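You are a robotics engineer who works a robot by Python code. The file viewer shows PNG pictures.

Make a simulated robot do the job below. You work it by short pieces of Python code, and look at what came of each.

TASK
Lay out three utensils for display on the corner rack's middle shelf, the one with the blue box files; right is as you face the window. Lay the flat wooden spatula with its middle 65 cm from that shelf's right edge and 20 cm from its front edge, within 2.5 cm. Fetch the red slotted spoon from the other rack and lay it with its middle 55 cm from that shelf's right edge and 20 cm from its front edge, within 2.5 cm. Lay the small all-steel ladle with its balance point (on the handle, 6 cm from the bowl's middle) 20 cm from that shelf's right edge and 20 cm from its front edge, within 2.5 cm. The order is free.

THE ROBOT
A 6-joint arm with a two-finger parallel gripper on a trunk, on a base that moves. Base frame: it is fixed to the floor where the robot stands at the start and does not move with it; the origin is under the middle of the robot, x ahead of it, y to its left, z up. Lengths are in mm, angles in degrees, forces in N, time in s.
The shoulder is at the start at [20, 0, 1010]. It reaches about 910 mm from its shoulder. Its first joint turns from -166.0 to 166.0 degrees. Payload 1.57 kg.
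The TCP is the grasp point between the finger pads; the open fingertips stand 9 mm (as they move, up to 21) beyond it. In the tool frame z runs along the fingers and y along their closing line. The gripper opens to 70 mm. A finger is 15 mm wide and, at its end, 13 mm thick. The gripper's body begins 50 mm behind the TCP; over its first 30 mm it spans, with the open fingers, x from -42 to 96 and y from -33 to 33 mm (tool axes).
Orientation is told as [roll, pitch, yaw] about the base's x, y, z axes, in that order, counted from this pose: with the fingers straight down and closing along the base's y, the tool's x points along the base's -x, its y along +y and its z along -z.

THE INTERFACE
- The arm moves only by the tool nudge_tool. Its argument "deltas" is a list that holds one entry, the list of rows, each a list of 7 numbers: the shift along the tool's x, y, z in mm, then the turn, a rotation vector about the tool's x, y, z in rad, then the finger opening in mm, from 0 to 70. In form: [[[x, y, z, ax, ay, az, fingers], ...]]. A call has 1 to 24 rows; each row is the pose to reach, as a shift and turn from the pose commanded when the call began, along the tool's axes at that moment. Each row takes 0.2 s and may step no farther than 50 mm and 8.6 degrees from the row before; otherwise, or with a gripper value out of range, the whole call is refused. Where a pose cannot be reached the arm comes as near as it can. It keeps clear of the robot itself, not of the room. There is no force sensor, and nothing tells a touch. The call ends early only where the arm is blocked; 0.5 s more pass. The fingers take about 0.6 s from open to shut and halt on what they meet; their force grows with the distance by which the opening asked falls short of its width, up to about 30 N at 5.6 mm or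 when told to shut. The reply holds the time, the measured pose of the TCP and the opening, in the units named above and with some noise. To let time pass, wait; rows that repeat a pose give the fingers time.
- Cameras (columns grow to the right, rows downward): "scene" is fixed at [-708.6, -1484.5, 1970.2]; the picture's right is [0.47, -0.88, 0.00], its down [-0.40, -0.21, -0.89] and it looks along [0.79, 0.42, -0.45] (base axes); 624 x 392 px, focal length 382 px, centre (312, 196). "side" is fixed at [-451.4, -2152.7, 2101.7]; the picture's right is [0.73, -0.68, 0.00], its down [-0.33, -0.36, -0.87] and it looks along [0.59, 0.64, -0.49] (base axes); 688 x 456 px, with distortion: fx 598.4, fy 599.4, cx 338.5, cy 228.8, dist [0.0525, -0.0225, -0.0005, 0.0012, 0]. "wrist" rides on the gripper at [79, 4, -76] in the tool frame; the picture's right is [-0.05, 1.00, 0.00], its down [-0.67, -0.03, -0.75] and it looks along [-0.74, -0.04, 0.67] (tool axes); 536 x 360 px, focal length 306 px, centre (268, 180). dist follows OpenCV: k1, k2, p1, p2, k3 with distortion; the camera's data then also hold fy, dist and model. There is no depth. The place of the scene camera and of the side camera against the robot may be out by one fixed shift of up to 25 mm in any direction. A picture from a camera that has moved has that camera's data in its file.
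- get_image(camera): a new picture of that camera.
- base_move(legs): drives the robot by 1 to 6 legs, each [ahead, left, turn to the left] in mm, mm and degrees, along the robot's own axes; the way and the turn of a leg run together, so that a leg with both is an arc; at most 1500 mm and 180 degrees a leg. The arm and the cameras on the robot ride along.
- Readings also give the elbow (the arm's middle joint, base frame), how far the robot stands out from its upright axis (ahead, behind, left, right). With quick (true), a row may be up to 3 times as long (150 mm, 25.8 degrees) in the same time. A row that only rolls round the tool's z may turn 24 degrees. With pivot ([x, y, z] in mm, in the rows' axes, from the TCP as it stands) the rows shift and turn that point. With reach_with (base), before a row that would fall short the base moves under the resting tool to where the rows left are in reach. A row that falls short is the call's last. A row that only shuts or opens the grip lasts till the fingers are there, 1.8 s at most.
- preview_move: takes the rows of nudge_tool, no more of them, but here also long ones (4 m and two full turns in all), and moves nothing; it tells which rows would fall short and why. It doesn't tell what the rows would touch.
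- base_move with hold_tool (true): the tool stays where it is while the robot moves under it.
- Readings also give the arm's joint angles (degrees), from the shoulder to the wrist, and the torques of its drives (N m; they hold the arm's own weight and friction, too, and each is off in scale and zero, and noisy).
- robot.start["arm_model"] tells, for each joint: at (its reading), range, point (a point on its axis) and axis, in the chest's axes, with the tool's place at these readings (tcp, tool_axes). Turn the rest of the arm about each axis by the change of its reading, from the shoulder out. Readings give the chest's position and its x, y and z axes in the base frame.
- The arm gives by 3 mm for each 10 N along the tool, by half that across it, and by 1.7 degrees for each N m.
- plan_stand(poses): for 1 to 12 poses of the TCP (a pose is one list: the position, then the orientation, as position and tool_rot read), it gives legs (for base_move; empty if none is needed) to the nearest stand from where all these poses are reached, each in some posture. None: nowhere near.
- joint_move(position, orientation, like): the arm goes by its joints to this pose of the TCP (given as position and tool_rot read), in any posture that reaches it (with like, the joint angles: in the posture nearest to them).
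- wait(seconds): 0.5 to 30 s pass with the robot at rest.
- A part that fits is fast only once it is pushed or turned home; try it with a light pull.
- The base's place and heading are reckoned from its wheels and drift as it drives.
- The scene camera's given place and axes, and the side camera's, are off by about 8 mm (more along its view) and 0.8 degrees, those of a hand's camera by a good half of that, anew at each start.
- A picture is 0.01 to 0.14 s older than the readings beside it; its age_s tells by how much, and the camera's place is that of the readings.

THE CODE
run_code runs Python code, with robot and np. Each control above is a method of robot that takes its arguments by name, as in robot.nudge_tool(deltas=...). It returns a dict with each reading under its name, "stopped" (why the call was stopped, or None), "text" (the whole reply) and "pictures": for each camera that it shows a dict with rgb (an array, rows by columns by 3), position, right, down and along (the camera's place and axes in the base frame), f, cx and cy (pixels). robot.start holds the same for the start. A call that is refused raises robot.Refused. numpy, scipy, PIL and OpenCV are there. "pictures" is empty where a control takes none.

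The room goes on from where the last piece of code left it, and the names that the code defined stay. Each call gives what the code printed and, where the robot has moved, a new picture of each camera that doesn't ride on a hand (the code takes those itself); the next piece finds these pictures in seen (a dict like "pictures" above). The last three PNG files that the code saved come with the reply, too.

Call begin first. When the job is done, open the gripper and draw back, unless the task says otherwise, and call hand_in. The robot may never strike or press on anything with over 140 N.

Request:
begin()

```text
The code runs in /workdir/runs/start0.
time: 0.0
position: [156.7, -387.4, 1235.8]
tool_rot: [-0.1, -0.1, 0.1]
opening: 69.5
joint angles: [70.5, 2.7, 0.0, 84.0, 0.0, 93.2, -70.5]
joint torques: [-0.14, -13.46, -1.2, -7.72, -0.09, 0.16, 0.09]
elbow: [36.8, -50.1, 1370.1]
robot x, y, heading: [0.3, 2.4, -0.1]
stands out: [326.0, 326.0, 285.0, 440.0]
chest position: [-0.7, -0.6, 1007.9]
chest axes: [[1.0, 0.0, -0.0004], [0.0, 1.0, 0.0005], [0.0004, -0.0005, 1.0]]
at 0 s; pictures: scene, side
```

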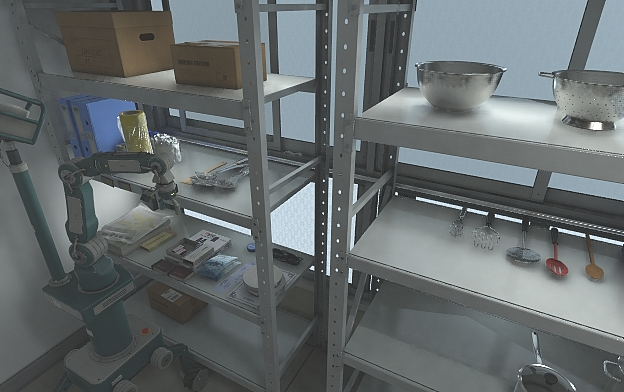

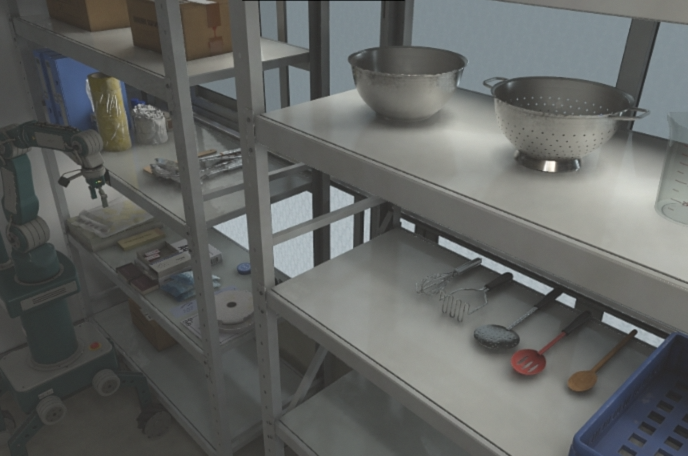

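```python
import json, os
from PIL import Image
print(os.getcwd())
for k,v in robot.start.items():
    if k!='pictures': print(k, v)
for k,p in robot.start['pictures'].items():
    print(k, {a:b for a,b in p.items() if a!='rgb'})
w=robot.get_image(camera='wrist')
print(w['text'])
print({a:b for a,b in w['pictures']['wrist'].items() if a!='rgb'})
def up(rgb,box=None,s=3,gain=1.0,gamma=1.0):
    im=rgb if box is None else rgb[box[1]:box[3],box[0]:box[2]]
    im=np.clip(((im/255.)**gamma)*gain*255,0,255).astype(np.uint8)
    return Image.fromarray(im).resize((int(im.shape[1]*s),int(im.shape[0]*s)),Image.LANCZOS)
up(robot.start['pictures']['scene']['rgb'],s=2.5,gamma=0.7).save('a.png')
up(robot.start['pictures']['side']['rgb'],s=2.3,gamma=0.7).save('b.png')
up(w['pictures']['wrist']['rgb'],s=2,gamma=0.8).save('c.png')
```

```text
/workdir/runs/start0
stopped None
text time: 0.0
position: [156.7, -387.4, 1235.8]
tool_rot: [-0.1, -0.1, 0.1]
opening: 69.5
joint angles: [70.5, 2.7, 0.0, 84.0, 0.0, 93.2, -70.5]
joint torques: [-0.14, -13.46, -1.2, -7.72, -0.09, 0.16, 0.09]
elbow: [36.8, -50.1, 1370.1]
robot x, y, heading: [0.3, 2.4, -0.1]
stands out: [326.0, 326.0, 285.0, 440.0]
chest position: [-0.7, -0.6, 1007.9]
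chest axes: [[1.0, 0.0, -0.0004], [0.0, 1.0, 0.0005], [0.0004, -0.0005, 1.0]]
time 0.0
position [156.7, -387.4, 1235.8]
tool_rot [-0.1, -0.1, 0.1]
opening 69.5
joint angles [70.5, 2.7, 0.0, 84.0, 0.0, 93.2, -70.5]
joint torques [-0.14, -13.46, -1.2, -7.72, -0.09, 0.16, 0.09]
elbow [36.8, -50.1, 1370.1]
robot x, y, heading [0.3, 2.4, -0.1]
stands out [326.0, 326.0, 285.0, 440.0]
chest position [-0.7, -0.6, 1007.9]
chest axes [[1.0, 0.0, -0.0004], [0.0, 1.0, 0.0005], [0.0004, -0.0005, 1.0]]
arm_model {'at': [70.52, 2.73, 0.0, 83.96, 0.01, 93.24, -70.55], 'range': [[-164.0, 164.0], [-84.0, 118.0], [0.0, 0.0], [2.0, 147.0], [-164.0, 164.0], [-115.0, 115.0], [-172.0, 172.0]], 'point': [[19.7, 0.4, -166.4], [19.6, 0.5, 1.1], [21.3, -4.4, 109.7], [37.9, -51.5, 361.1], [75.3, -157.1, 405.7], [156.3, -386.2, 419.9], [156.4, -386.3, 349.9]], 'axis': [[0.0004, -0.0005, -1.0], [0.9428, 0.3335, 0.0002], [0.0, 0.0, 0.0], [0.9428, 0.3335, 0.0002], [0.3329, -0.9412, 0.0582], [0.9428, 0.3335, 0.0004], [0.001, -0.0015, -1.0]], 'slides': [False, False, False, False, False, False, False], 'tcp': [156.5, -386.4, 228.8], 'tool_axes': [[-1.0, -0.0005, -0.001], [-0.0005, 1.0, -0.0015], [0.001, -0.0015, -1.0]]}
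scene {'position': array([ -708.6, -1484.5,  1970.2]), 'right': array([ 0.4718, -0.8817,  0.    ]), 'down': array([-0.3982, -0.2131, -0.8922]), 'along': array([ 0.7867,  0.421 , -0.4516]), 'f': 381.5, 'cx': 312.0, 'cy': 196.0, 'age_s': 0.066}
wrist {'position': array([  77.9, -382.4, 1313.7]), 'right': array([ 0.0535,  0.9986, -0.001 ]), 'down': array([ 0.6657, -0.0349,  0.7455]), 'along': array([ 0.7443, -0.0406, -0.6666]), 'f': 305.5, 'cx': 268.0, 'cy': 180.0, 'age_s': 0.071}
side {'position': array([ -451.4, -2152.7,  2101.7]), 'right': array([ 0.7322, -0.681 ,  0.    ]), 'down': array([-0.3317, -0.3566, -0.8734]), 'along': array([ 0.5948,  0.6395, -0.487 ]), 'f': 598.4, 'cx': 338.5, 'cy': 228.8, 'fy': 599.4, 'dist': array([ 0.0525, -0.0225, -0.0005,  0.0012,  0.    ]), 'model': 'radial', 'age_s': 0.069}
taken
{'position': array([  77.9, -382.4, 1313.7]), 'right': array([ 0.0535,  0.9986, -0.001 ]), 'down': array([ 0.6657, -0.0349,  0.7455]), 'along': array([ 0.7443, -0.0406, -0.6666]), 'f': 305.5, 'cx': 268.0, 'cy': 180.0, 'age_s': 0.071}
at 0 s; pictures: a.png, b.png, c.png
```

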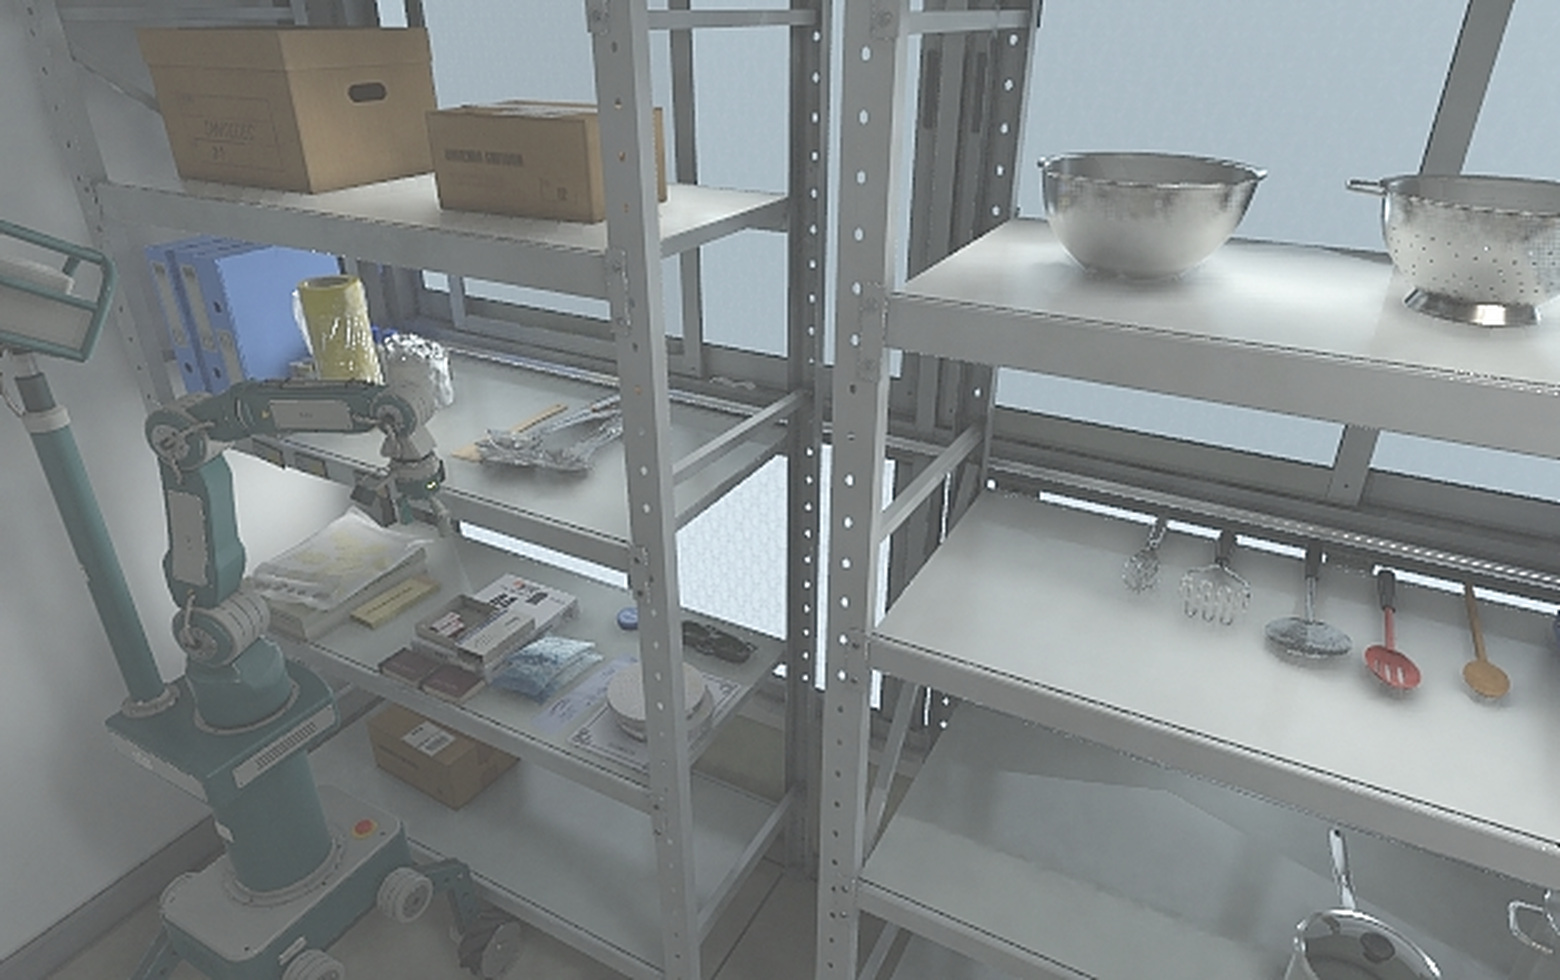

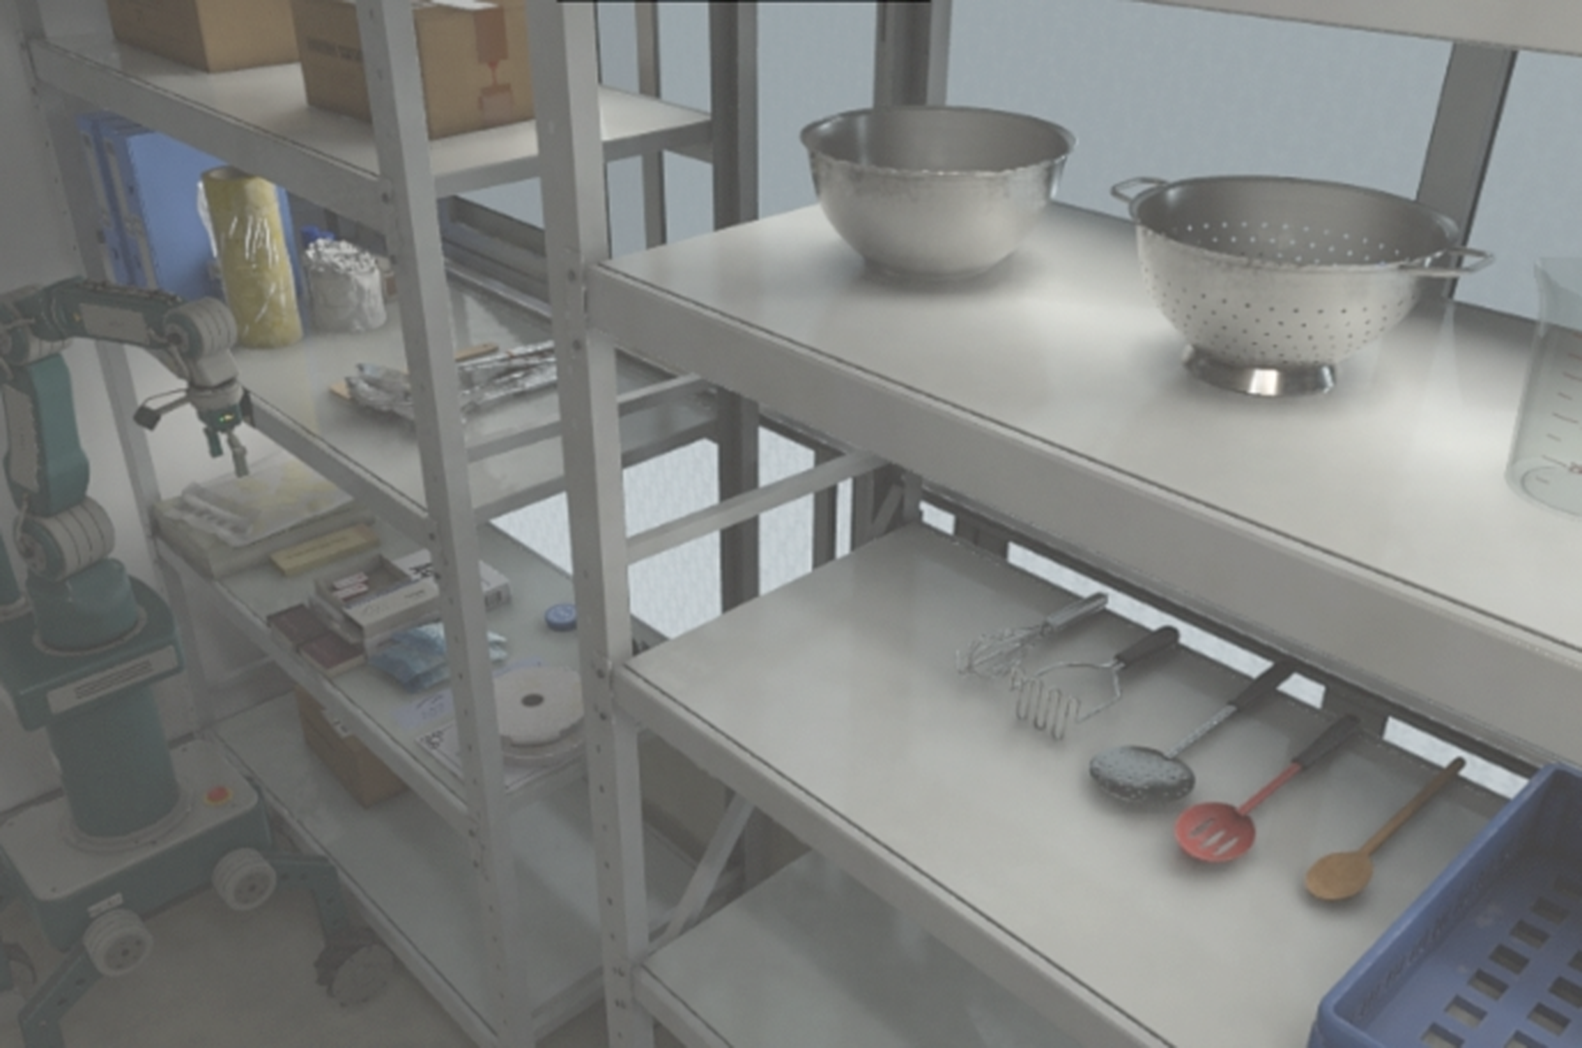

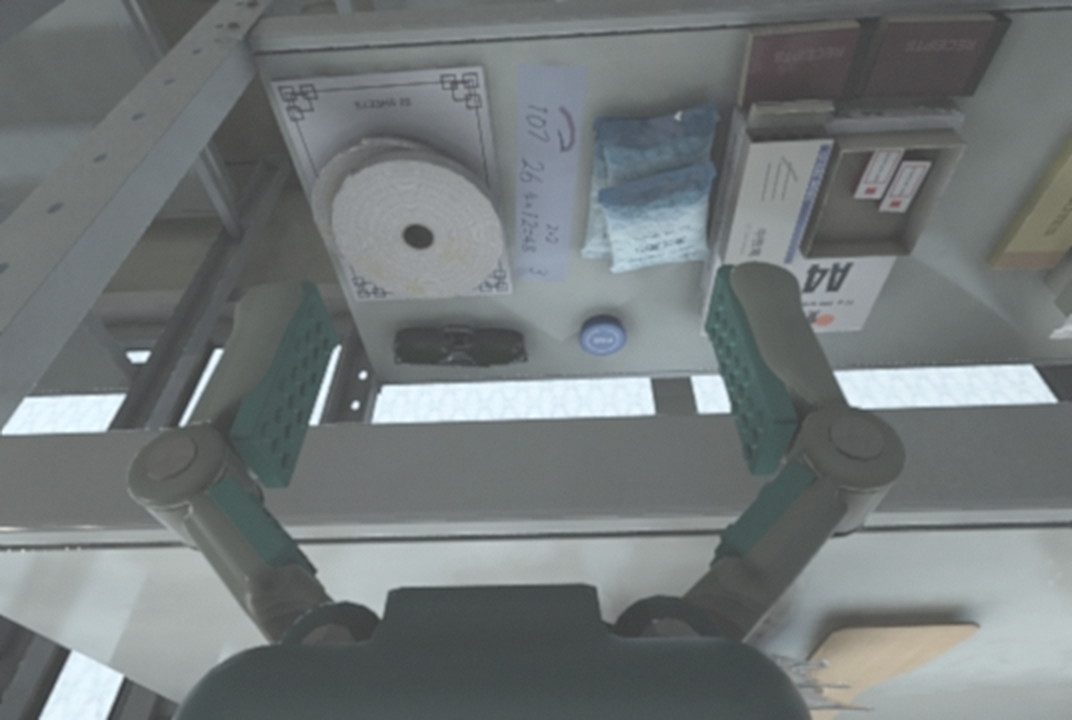

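```python
import cv2
from scipy.spatial.transform import Rotation as Rot
np.set_printoptions(precision=1,suppress=True,linewidth=160)
def camR(p): 
    M=np.array([p['right'],p['down'],p['along']],float)
    U,S,Vt=np.linalg.svd(M); return U@Vt
def K(p): return np.array([[p['f'],0,p['cx']],[0,p.get('fy',p['f']),p['cy']],[0,0,1.]])
def ray(p,u,v):
    d=p.get('dist',None)
    if d is not None:
        xy=cv2.undistortPoints(np.array([[[u,v]]],float),K(p),np.array(d,float))[0,0]
    else: xy=np.array([(u-p['cx'])/p['f'],(v-p['cy'])/p['f']])
    r=camR(p).T@np.array([xy[0],xy[1],1.]); return np.array(p['position'],float), r/np.linalg.norm(r)
def proj(p,X):
    X=np.atleast_2d(np.array(X,float)); c=(X-p['position'])@camR(p).T
    d=p.get('dist',np.zeros(5))
    uv,_=cv2.projectPoints(c,np.zeros(3),np.zeros(3),K(p),np.array(d,float)); return uv[:,0]
def tri(obs):
    A=np.zeros((3,3));b=np.zeros(3);rs=[]
    for p,u,v in obs:
        o,r=ray(p,u,v);M=np.eye(3)-np.outer(r,r);A+=M;b+=M@o;rs.append((o,M))
    X=np.linalg.solve(A,b); return X,[round(float(np.linalg.norm(M@(X-o))),1) for o,M in rs]
def onz(p,u,v,z):
    o,r=ray(p,u,v); return o+r*(z-o[2])/r[2]
S0=robot.start['pictures']['scene'];D0=robot.start['pictures']['side'];W0=w['pictures']['wrist']
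pts={'mid FR':((632,545),(432,518)),'top FR':((608,252),(380,180)),'top FL':((100,182),(33,42)),'top BR':((788,196),(712,115)),
'low FR':((650,780),(465,795)),
'R mid FL':((872,633),(625,665)),'R top FL':((893,291),(595,265)),'R mid BL':((985,490),(915,525)),
'red bowl':((1392,668),(1215,832)),'red end':((1386,572),(1352,718)),'wood bowl':((1486,678),(1338,875)),'wood end':((1468,585),(1462,762)),
'spat tip':((452,455),(331,390)),'spat end':((563,406),(495,347)),'yellow top':((330,283),(238,175)),'cap':((628,618),(563,616)),'fingertip':((447,537),(241,474))}
for k,(a,b) in pts.items():
    print(k,*tri([(S0,a[0]/2.5,a[1]/2.5),(D0,b[0]/2.3,b[1]/2.3)]))
print(tri([(S0,628/2.5,618/2.5),(D0,563/2.3,616/2.3),(W0,603/2,335/2)]))
up(S0['rgb'],(150,130,290,230),s=9,gamma=0.8).save('a.png')
up(D0['rgb'],(120,120,280,220),s=9,gamma=0.8).save('b.png')
```

```text
mid FR [ 288.7 -696.7 1240.9] [2.3, 2.3]
top FR [ 280.2 -703.5 1683.7] [3.8, 3.8]
top FL [ 273.8  411.4 1686.3] [6.8, 6.8]
top BR [ 767.7 -710.3 1682.3] [2.6, 2.6]
low FR [ 275.2 -705.3  789.2] [1.2, 1.2]
R mid FL [  301.1 -1087.5  1202.8] [1.9, 1.9]
R top FL [  290.8 -1095.6  1679.4] [4.2, 4.2]
R mid BL [  779.3 -1097.6  1209.7] [3.7, 3.7]
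red bowl [  516.3 -1706.6  1225.9] [1.4, 1.4]
red end [  775.3 -1706.5  1225.6] [0.5, 0.5]
wood bowl [  548.6 -1809.5  1225.1] [0.9, 0.9]
wood end [  793.7 -1811.4  1222.4] [1.0, 1.0]
spat tip [ 389.5 -226.6 1244.3] [5.6, 5.6]
spat end [ 674.8 -244.9 1243. ] [4.6, 4.6]
yellow top [ 417.2   43.3 1518.4] [5.4, 5.4]
cap [ 694.  -348.6  748.2] [3.4, 3.4]
fingertip [ 140.9 -471.2 1270.1] [0.9, 0.9]
(array([ 710.1, -324. ,  722.6]), [12.7, 2.7, 13.6])
at 0 s; pictures: a.png, b.png
```

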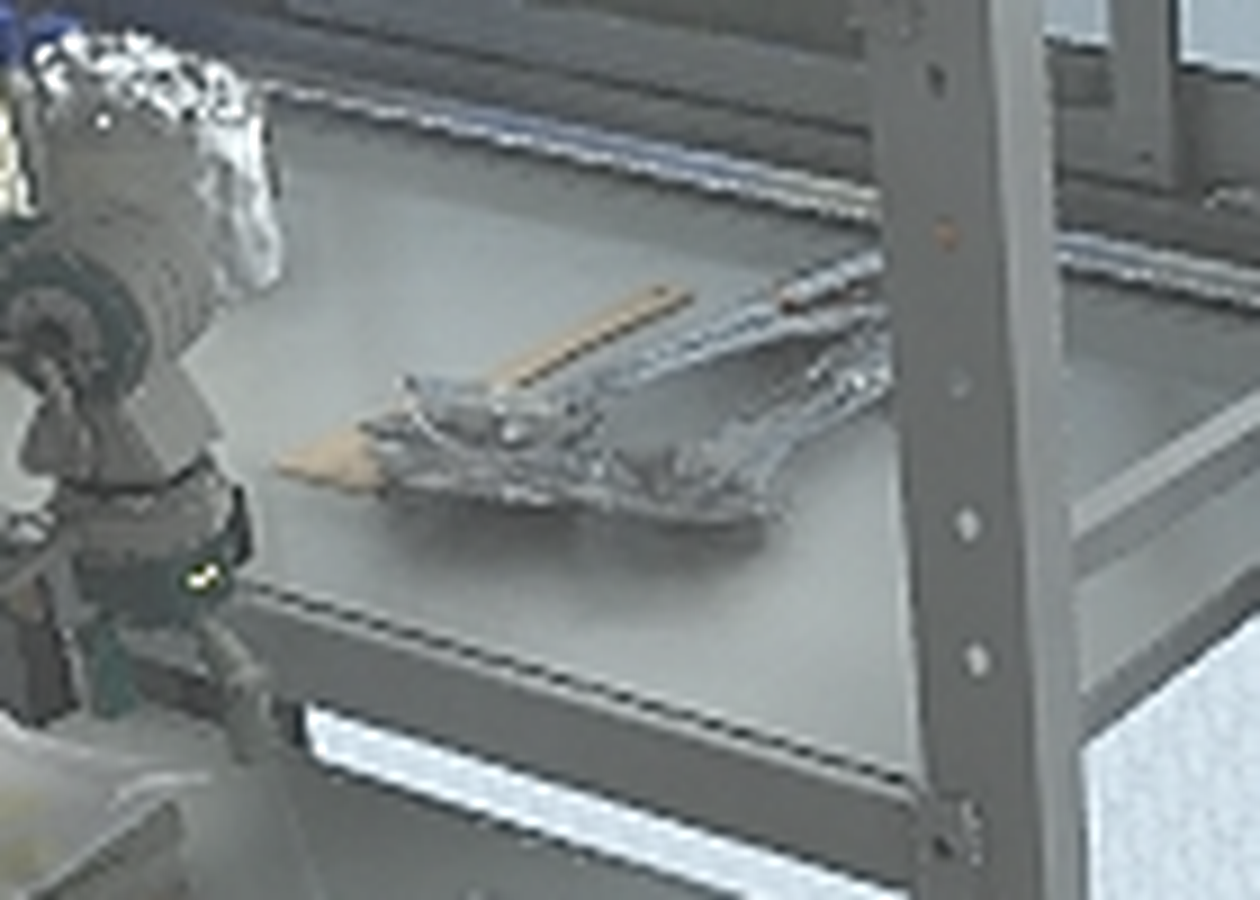

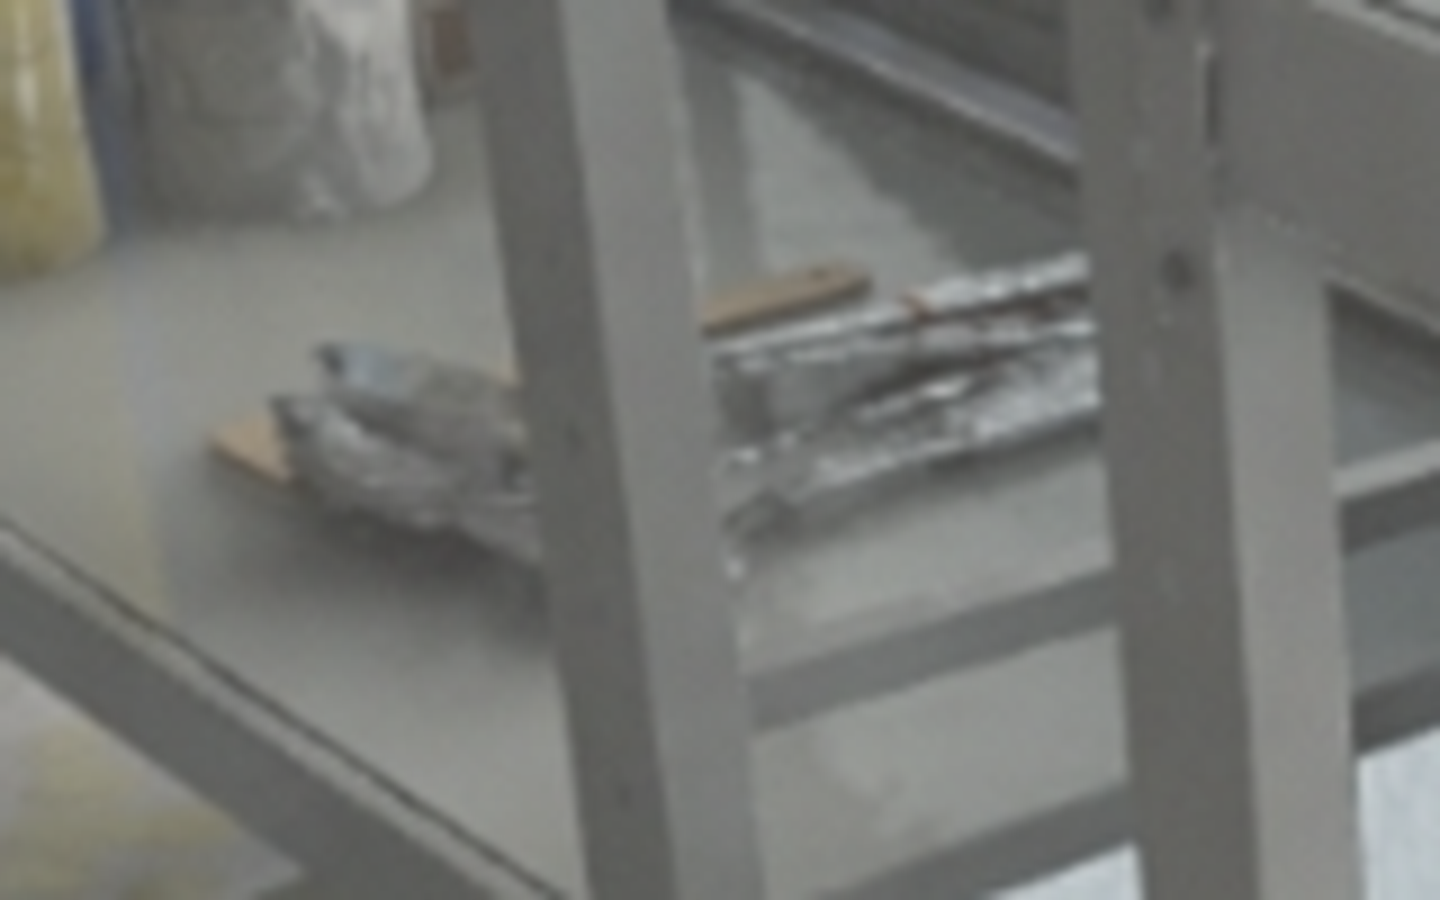

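```python
R0=np.diag([-1.,1,-1])
def Rr(rpy): return Rot.from_euler('xyz',rpy,degrees=True).as_matrix()@R0
def rpyof(R): return Rot.from_matrix(R@R0.T).as_euler('xyz',degrees=True)
ST={'r':robot.start,'open':70.}
LOG=[]
def upd(r):
    if 'position' in r: ST['r']=r
    return r
def cur():
    r=ST['r']; return np.array(r['position'],float),Rr(r['tool_rot'])
def brief(r=None):
    r=r or ST['r']
    print('t',r['time'],'pos',r['position'],'rot',r['tool_rot'],'open',r['opening'],'q',r['joint angles'],'base',r['robot x, y, heading'],'stopped',r['stopped'])
def rows_to(wps,step=25,dstep=5,opening=None):
    p0,Ra=cur(); rows=[];pp,Rp=p0,Ra
    op=ST['open'] if opening is None else opening
    for p,R in wps:
        p=np.array(p,float)
        rv=Rot.from_matrix(Rp.T@R).as_rotvec()
        n=int(max(1,np.ceil(np.linalg.norm(p-pp)/step),np.ceil(np.degrees(np.linalg.norm(rv))/dstep)))
        for i in range(1,n+1):
            pi=pp+(p-pp)*i/n; Ri=Rp@Rot.from_rotvec(rv*i/n).as_matrix()
            rows.append((pi,Ri,op))
        pp,Rp=p,R
    return rows
def rel(rows,p0,Ra):
    return [[*map(float,Ra.T@(p-p0)),*map(float,Rot.from_matrix(Ra.T@R).as_rotvec()),float(o)] for p,R,o in rows]
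def go(p,rpy=None,step=25,dstep=5,opening=None,quiet=False):
    R=cur()[1] if rpy is None else (Rr(rpy) if np.ndim(rpy)==1 else rpy)
    rows=rows_to([(p,R)],step,dstep,opening)
    if opening is not None: ST['open']=opening
    while rows:
        ch,rows=rows[:24],rows[24:]
        r=upd(robot.nudge_tool(deltas=[rel(ch,*cur())]))
        if r['stopped']: print('STOP',r['text']); break
    if not quiet: brief()
    return r
def prev(p,rpy):
    R=Rr(rpy) if np.ndim(rpy)==1 else rpy
    print(robot.preview_move(deltas=[rel([(np.array(p,float),R,ST['open'])],*cur())])['text'])
PICS={}
def snap(name,cam='wrist'):
    r=robot.get_image(camera=cam); PICS[name]=r['pictures'][cam]; PICS[name]['st']={k:v for k,v in ST['r'].items() if k not in('pictures','text')}; return PICS[name]
# arm model
AM=robot.start['arm_model']
def fk(q):
    T=np.eye(4);pts=[]
    for i in range(7):
        a=np.array(AM['axis'][i],float);pt=np.array(AM['point'][i],float)
        pts.append((T@np.r_[pt,1])[:3])
        if np.linalg.norm(a)<.5: continue
        Rj=Rot.from_rotvec(a/np.linalg.norm(a)*np.radians(q[i]-AM['at'][i])).as_matrix()
        Tj=np.eye(4);Tj[:3,:3]=Rj;Tj[:3,3]=pt-Rj@pt;T=T@Tj
    return (T@np.r_[AM['tcp'],1])[:3],T[:3,:3]@np.array(AM['tool_axes']).T,pts
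r=go([160,-350,1400],[0,0,0])
print(r['text']); print(r['pictures'].keys())
p=snap('w1'); up(p['rgb'][::-1,::-1],s=2.5,gamma=0.9).save('a.png')
print(fk(r['joint angles'])[0]+r['chest position'])
```

```text
t 2.3 pos [159.4, -358.5, 1363.3] rot [-0.5, -0.2, -0.1] open 69.5 q [68.7, 5.9, 0.0, 58.4, 0.0, 115.1, -68.7] base [0.3, 2.4, -0.1] stopped None
time: 2.3
position: [159.4, -358.5, 1363.3]
tool_rot: [-0.5, -0.2, -0.1]
opening: 69.5
joint angles: [68.7, 5.9, 0.0, 58.4, 0.0, 115.1, -68.7]
joint torques: [-0.35, -13.37, -1.23, -6.13, -0.11, 0.19, 0.13]
elbow: [45.3, -73.0, 1362.0]
out of reach, approached as far as the arm can: row 6 (row 6: joint 5 at its end (1 is at the shoulder); short by 14.0 mm and 0.0 degrees)
joints allow a turn about the tool's z of: [240.0, -100.0]
robot x, y, heading: [0.3, 2.4, -0.1]
stands out: [326.0, 326.0, 285.0, 410.0]
chest position: [-0.7, -0.5, 1007.9]
chest axes: [[1.0, 0.0, -0.0003], [0.0, 1.0, 0.0004], [0.0003, -0.0004, 1.0]]
dict_keys([])
[ 158.  -356.7 1363.9]
at 2 s; pictures: scene, side, a.png
```

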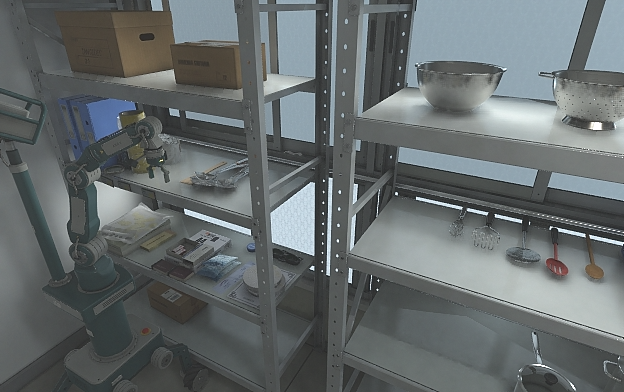

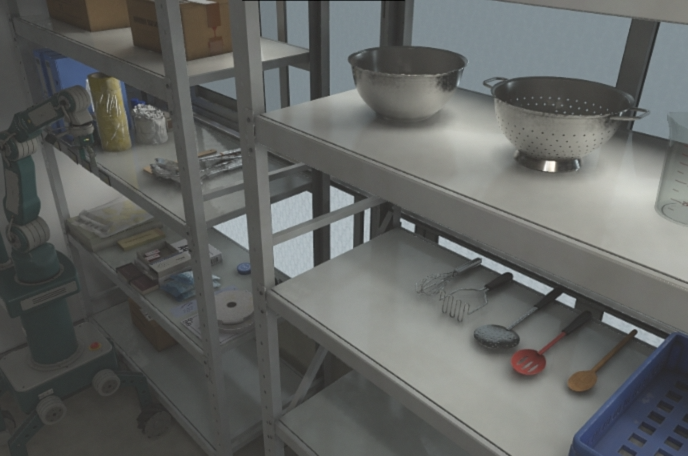

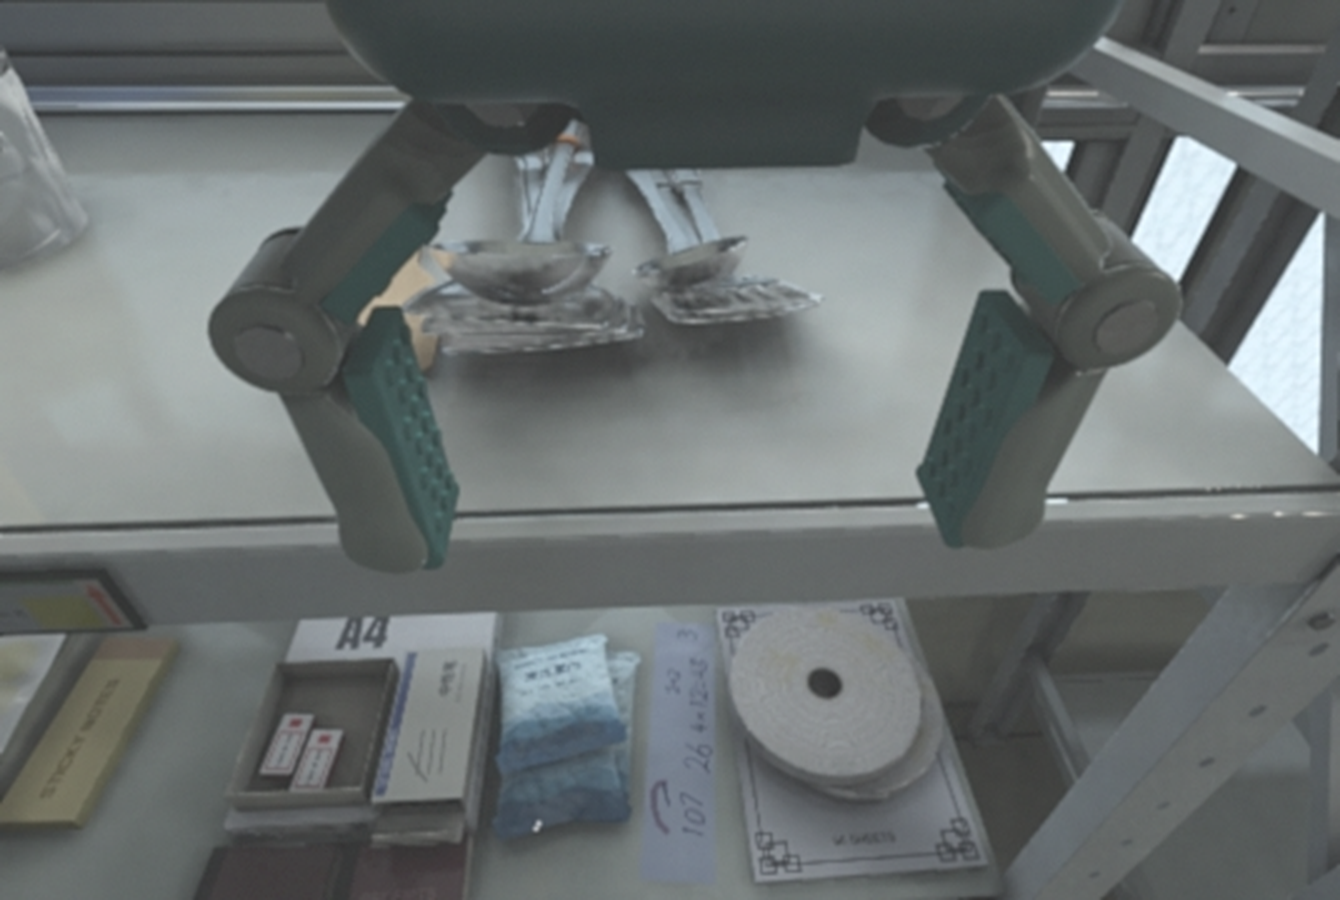

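```python
from scipy.optimize import least_squares
IDX=[0,1,3,4,5,6]
LO=np.array([AM['range'][i][0] for i in IDX]);HI=np.array([AM['range'][i][1] for i in IDX])
def q7(q6): return np.array([q6[0],q6[1],0,q6[2],q6[3],q6[4],q6[5]])
def chest(base=None):
    if base is None:
        r=ST['r']; return np.array(r['chest position'],float),np.array(r['chest axes'],float).T
    return np.array([base[0]-1,base[1]-3,1007.9]),Rot.from_euler('z',base[2],degrees=True).as_matrix()
def ik(p,R,q0=None,base=None):
    c,C=chest(base); pl=C.T@(np.array(p,float)-c); Rl=C.T@R
    q0=np.array(ST['r']['joint angles'] if q0 is None else q0,float)[IDX]
    def f(q):
        t,Rt,_=fk(q7(q)); return np.r_[t-pl,200*Rot.from_matrix(Rl.T@Rt).as_rotvec()]
    s=least_squares(f,np.clip(q0,LO+.1,HI-.1),bounds=(LO,HI))
    q=q7(s.x); pts=[C@x+c for x in fk(q)[2]]
    return q,float(np.linalg.norm(s.fun)),pts
def Rt(tilt,az=0,spin=180):
    # fingers tilted forward by tilt (toward heading az); spin 180: camera on far/top side, 0: near/under side
    return Rot.from_euler('z',az,degrees=True).as_matrix()@Rot.from_euler('y',-tilt,degrees=True).as_matrix()@Rot.from_euler('z',spin,degrees=True).as_matrix()@R0
CAMP=np.array([79,4,-76.])
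def show(p,R,q0=None,base=None):
    q,e,pts=ik(p,R,q0,base); print('p',np.array(p,float),'err %.1f'%e,'q',q,'elbow',pts[3],'wrist',pts[5],'cam',np.array(p)+R@CAMP); return q
q0=[60,10,0,60,0,90,110]
for p,t,az in [([160,-358,1360],0,0),([250,-358,1380],30,-20),([350,-358,1400],55,-20),([450,-358,1400],55,-20),([550,-358,1400],55,-20),([450,-358,1420],65,0),([450,-358,1420],65,-10),([550,-400,1400],55,0),([480,-550,1400],55,-30),([480,-100,1400],55,0)]:
    q0=show(p,Rt(t,az),q0)
up(seen['scene']['rgb'],(20,250,260,392),s=6,gamma=0.6).save('a.png')
up(seen['side']['rgb'],(0,290,260,456),s=5,gamma=0.6).save('b.png')
```

```text
p [ 160. -358. 1360.] err 0.2 q [ 68.5   6.1   0.   58.8  -0.  115.  111.5] elbow [  46.9  -71.1 1365.1] wrist [ 159.9 -357.8 1551. ] cam [ 239. -362. 1436.]
p [ 250. -358. 1380.] err 0.0 q [ 66.5   0.3   0.   66.8  21.3  91.2 138.1] elbow [  34.8  -36.6 1371. ] wrist [ 160.2 -325.2 1545.5] cam [ 277.2 -372.2 1485.3]
p [ 350. -358. 1400.] err 0.0 q [ 58.8  -2.4   0.   76.1  35.1  63.2 137.6] elbow [  30.8  -19.7 1372.5] wrist [ 202.9 -304.4 1509.6] cam [ 332.7 -356.  1508.3]
p [ 450. -358. 1400.] err 0.0 q [ 47.    8.    0.   64.   25.7  58.9 149.8] elbow [  78.9  -64.3 1362.4] wrist [ 302.9 -304.4 1509.6] cam [ 432.7 -356.  1508.3]
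p [ 550. -358. 1400.] err 0.0 q [ 38.4  23.8   0.   41.4  17.   62.3 161.1] elbow [ 160.8 -112.5 1325. ] wrist [ 402.9 -304.4 1509.6] cam [ 532.7 -356.  1508.3]
p [ 450. -358. 1420.] err 0.0 q [ 54.2  11.9   0.   60.4  52.5  67.9 123.5] elbow [  84.3  -90.8 1355.6] wrist [ 276.8 -357.9 1500.7] cam [ 414.5 -362.  1523.7]
p [ 450. -358. 1420.] err 0.0 q [ 51.5   7.7   0.   65.8  45.1  57.9 131.4] elbow [  72.6  -67.6 1362.8] wrist [ 279.4 -327.9 1500.7] cam [ 414.4 -355.8 1523.7]
p [ 550. -400. 1400.] err 13.1 q [ 46.8  41.6   0.   12.1  37.1  81.  143.7] elbow [ 202.9 -196.3 1254.5] wrist [ 384.6 -390.2 1497.1] cam [ 533.1 -404.  1508.3]
p [ 480. -550. 1400.] err 27.0 q [ 55.2  43.1   0.   12.1  21.6  68.4 158.5] elbow [ 175.9 -226.3 1247.2] wrist [ 331.1 -450.  1482.6] cam [ 463.3 -545.  1508.3]
p [ 480. -100. 1400.] err 0.0 q [ 18.2  -8.    0.   81.7  18.4  54.1 158.3] elbow [   7.1    3.8 1373. ] wrist [ 323.4  -99.9 1509.6] cam [ 463.1 -104.  1508.3]
at 2 s; pictures: a.png, b.png
```

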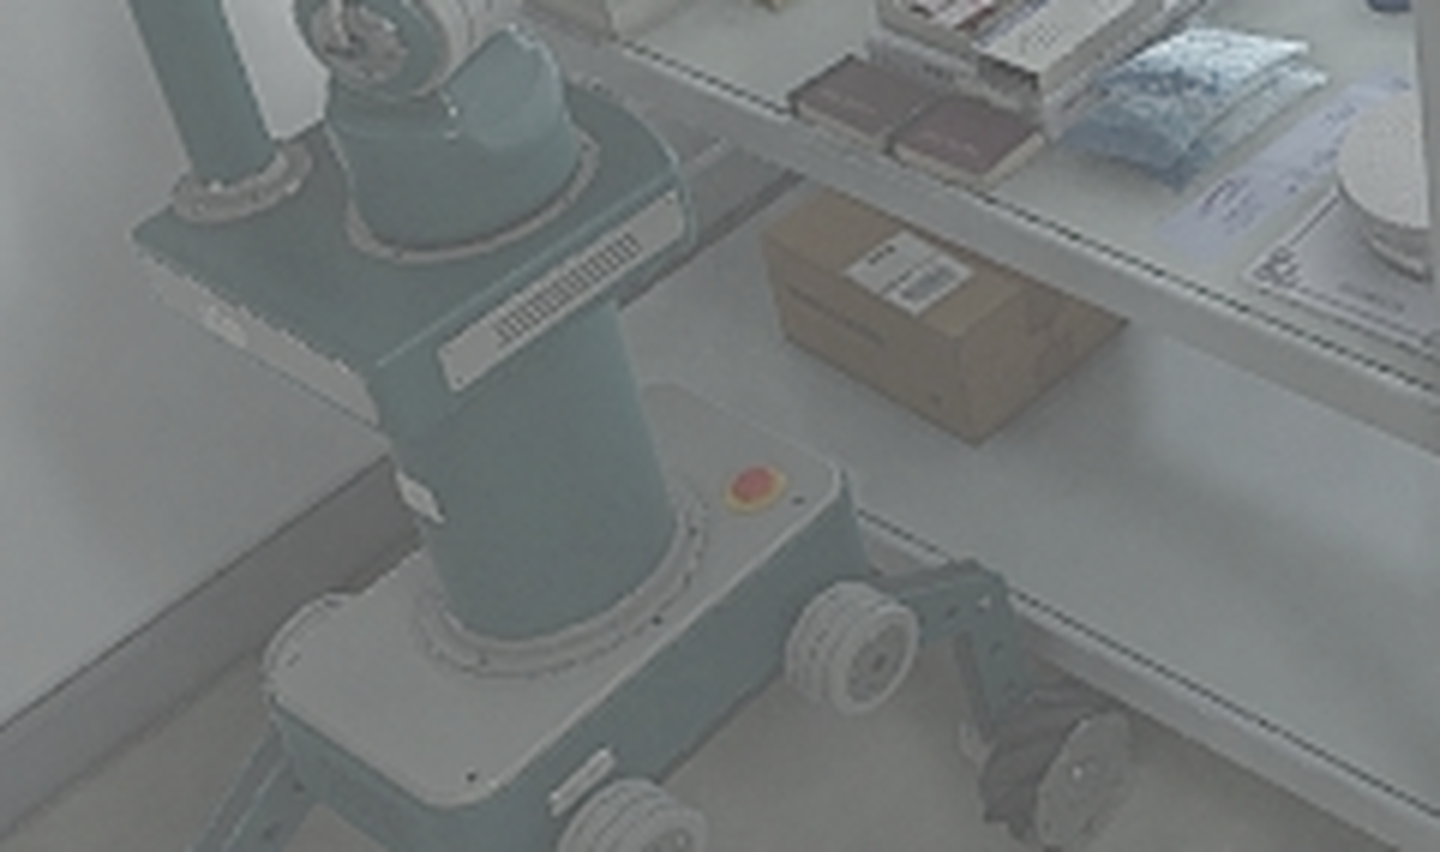

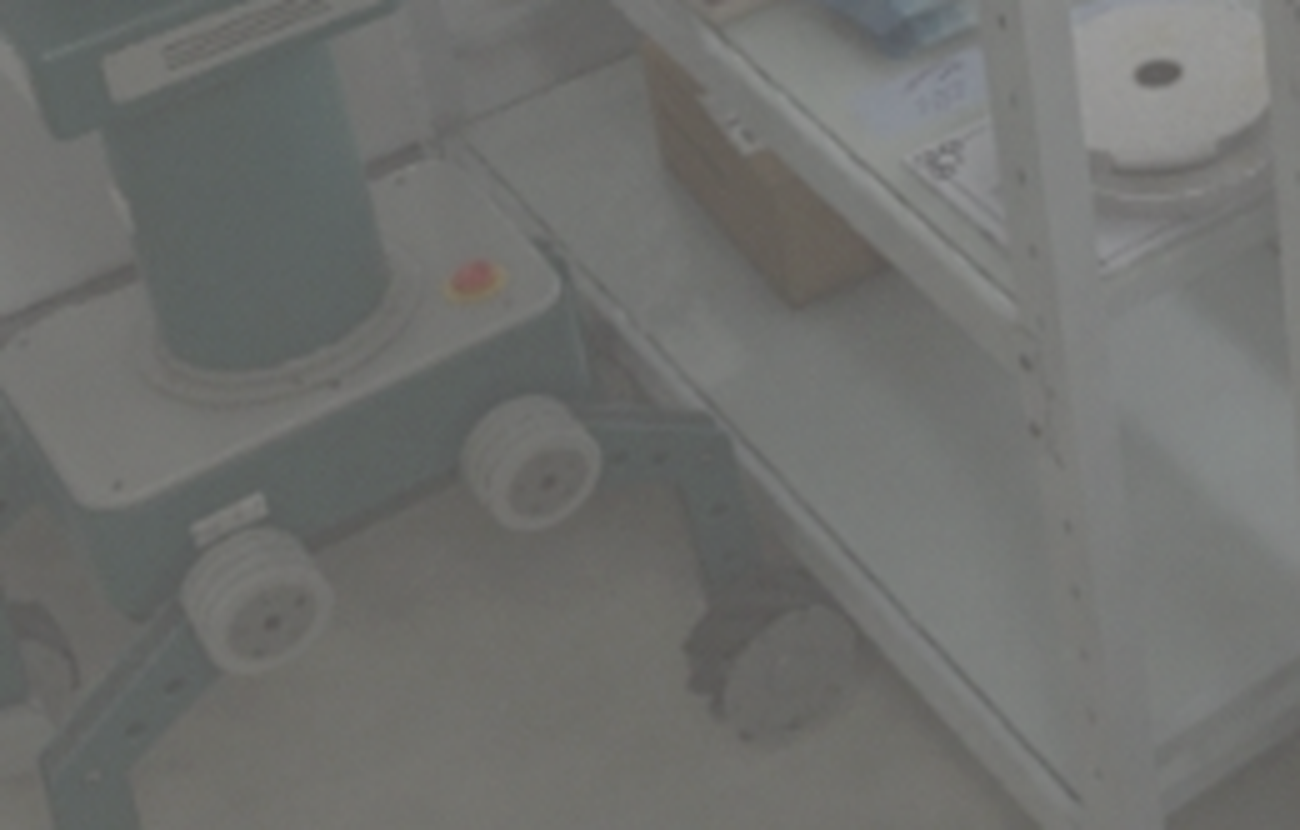

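```python
go([150,-358,1345],Rt(0,0,0))
go([150,-358,1345],Rt(0,0,-90),dstep=8)
go([150,-358,1345],Rt(0,0,-179),dstep=8)
go([250,-358,1380],Rt(30,-20))
p=snap('w2'); up(p['rgb'],s=2.5).save('a.png')
go([350,-358,1400],Rt(55,-20))
p=snap('w3'); up(p['rgb'],s=2.5).save('b.png')
```

```text
t 3.0 pos [151.6, -357.1, 1345.5] rot [0.0, 0.0, 0.0] open 69.5 q [69.9, 3.7, 0.0, 64.4, 0.0, 111.8, -69.9] base [0.3, 2.4, -0.1] stopped None
t 5.8 pos [149.4, -357.8, 1346.9] rot [-0.1, 0.5, -90.2] open 69.5 q [70.1, 4.0, 0.0, 63.8, 0.0, 112.5, 20.0] base [0.3, 2.4, -0.1] stopped None
t 8.7 pos [147.2, -357.5, 1343.3] rot [0.3, -0.1, -179.0] open 69.5 q [70.1, 3.3, 0.0, 65.1, -0.2, 111.1, 108.7] base [0.3, 2.4, -0.1] stopped None
t 10.7 pos [252.4, -357.4, 1382.2] rot [0.1, 30.0, 160.3] open 69.5 q [66.3, 0.4, 0.0, 66.2, 21.2, 91.5, 138.2] base [0.3, 2.4, -0.1] stopped None
t 12.4 pos [348.4, -358.3, 1398.4] rot [-0.6, 55.0, 159.7] open 69.5 q [59.3, -2.6, 0.0, 76.6, 35.9, 63.5, 137.0] base [0.3, 2.4, -0.1] stopped None
at 12 s; pictures: scene, side, a.png, b.png
```

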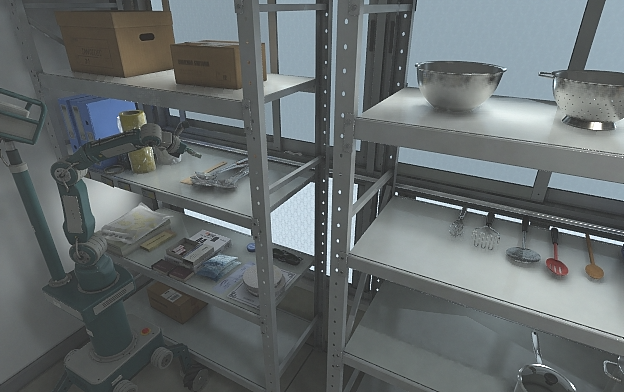

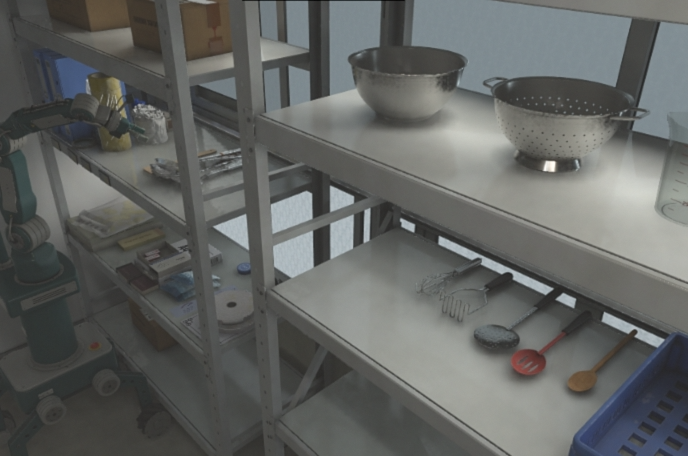

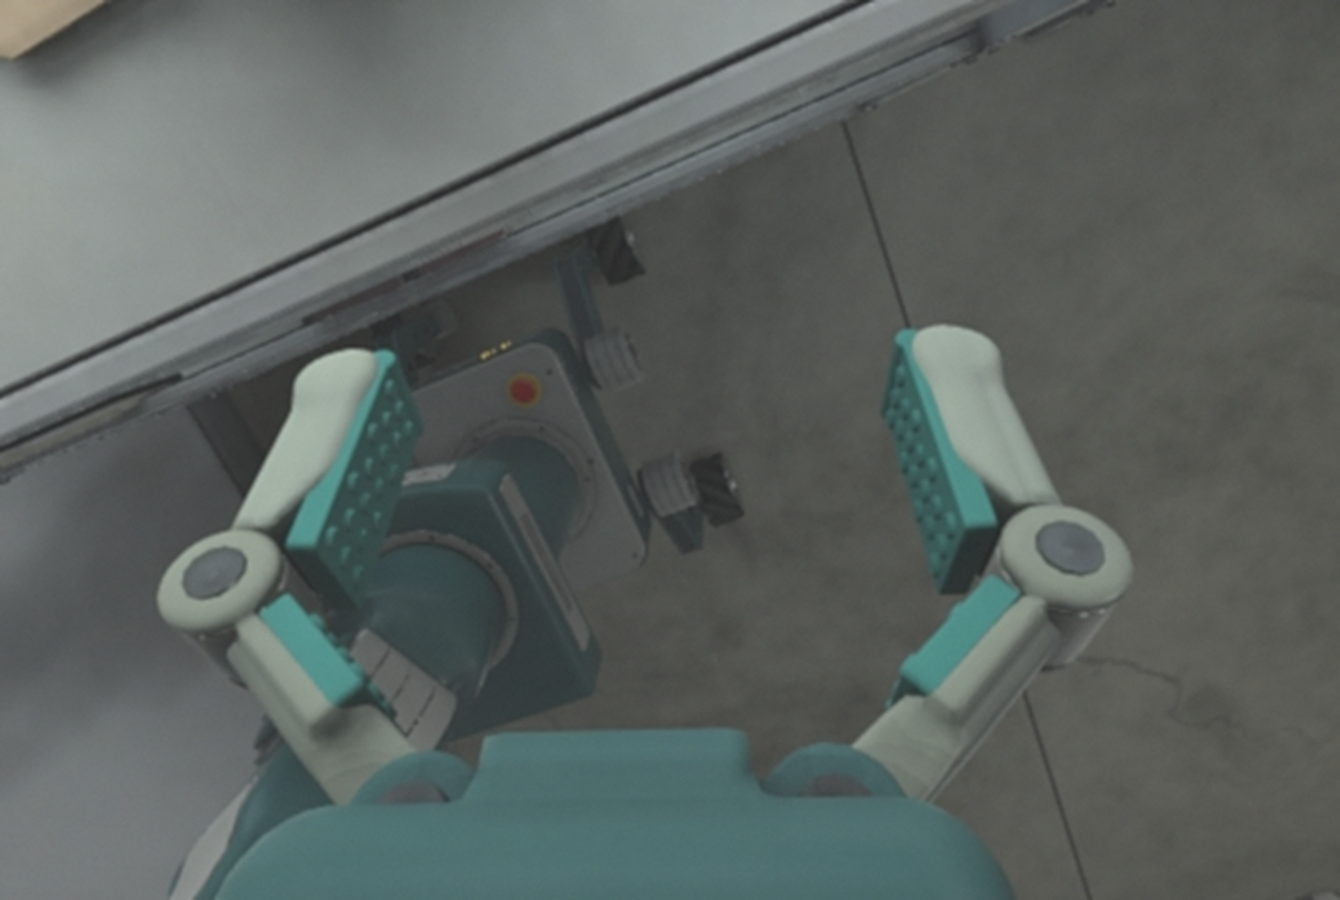

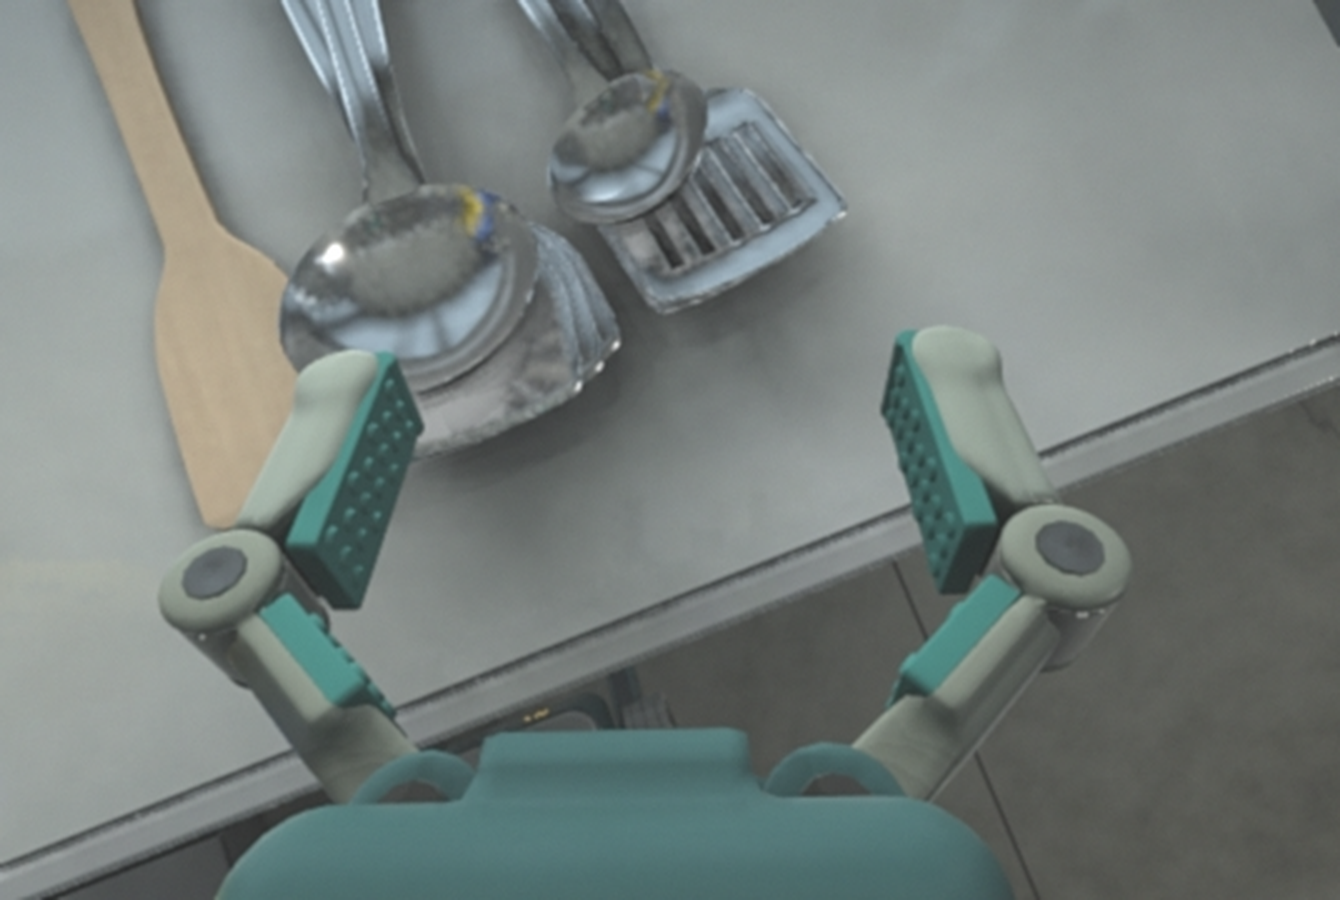

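```python
go([450,-358,1410],Rt(65,-10))
p=snap('w4'); up(p['rgb'],s=2.5).save('a.png')
go([540,-358,1400],Rt(60,-10))
p=snap('w5'); up(p['rgb'],s=2.5).save('b.png')
go([500,-230,1400],Rt(62,0))
p=snap('w6'); up(p['rgb'],s=2.5).save('c.png')
```

```text
t 13.8 pos [453.7, -357.5, 1410.0] rot [0.4, 65.1, 170.1] open 69.5 q [51.3, 6.8, 0.0, 68.6, 45.7, 56.3, 129.9] base [0.4, 2.4, -0.1] stopped None
t 15.9 pos [538.4, -359.2, 1400.1] rot [0.5, 59.8, 170.4] open 69.5 q [42.8, 20.4, 0.0, 49.0, 32.7, 59.7, 143.9] base [0.3, 2.4, -0.1] stopped None
t 18.1 pos [499.7, -230.3, 1400.1] rot [-0.3, 62.1, 179.8] open 69.5 q [36.8, 1.3, 0.0, 75.6, 40.9, 54.5, 134.1] base [0.3, 2.4, -0.1] stopped None
at 18 s; pictures: scene, side, a.png, b.png, c.png
```

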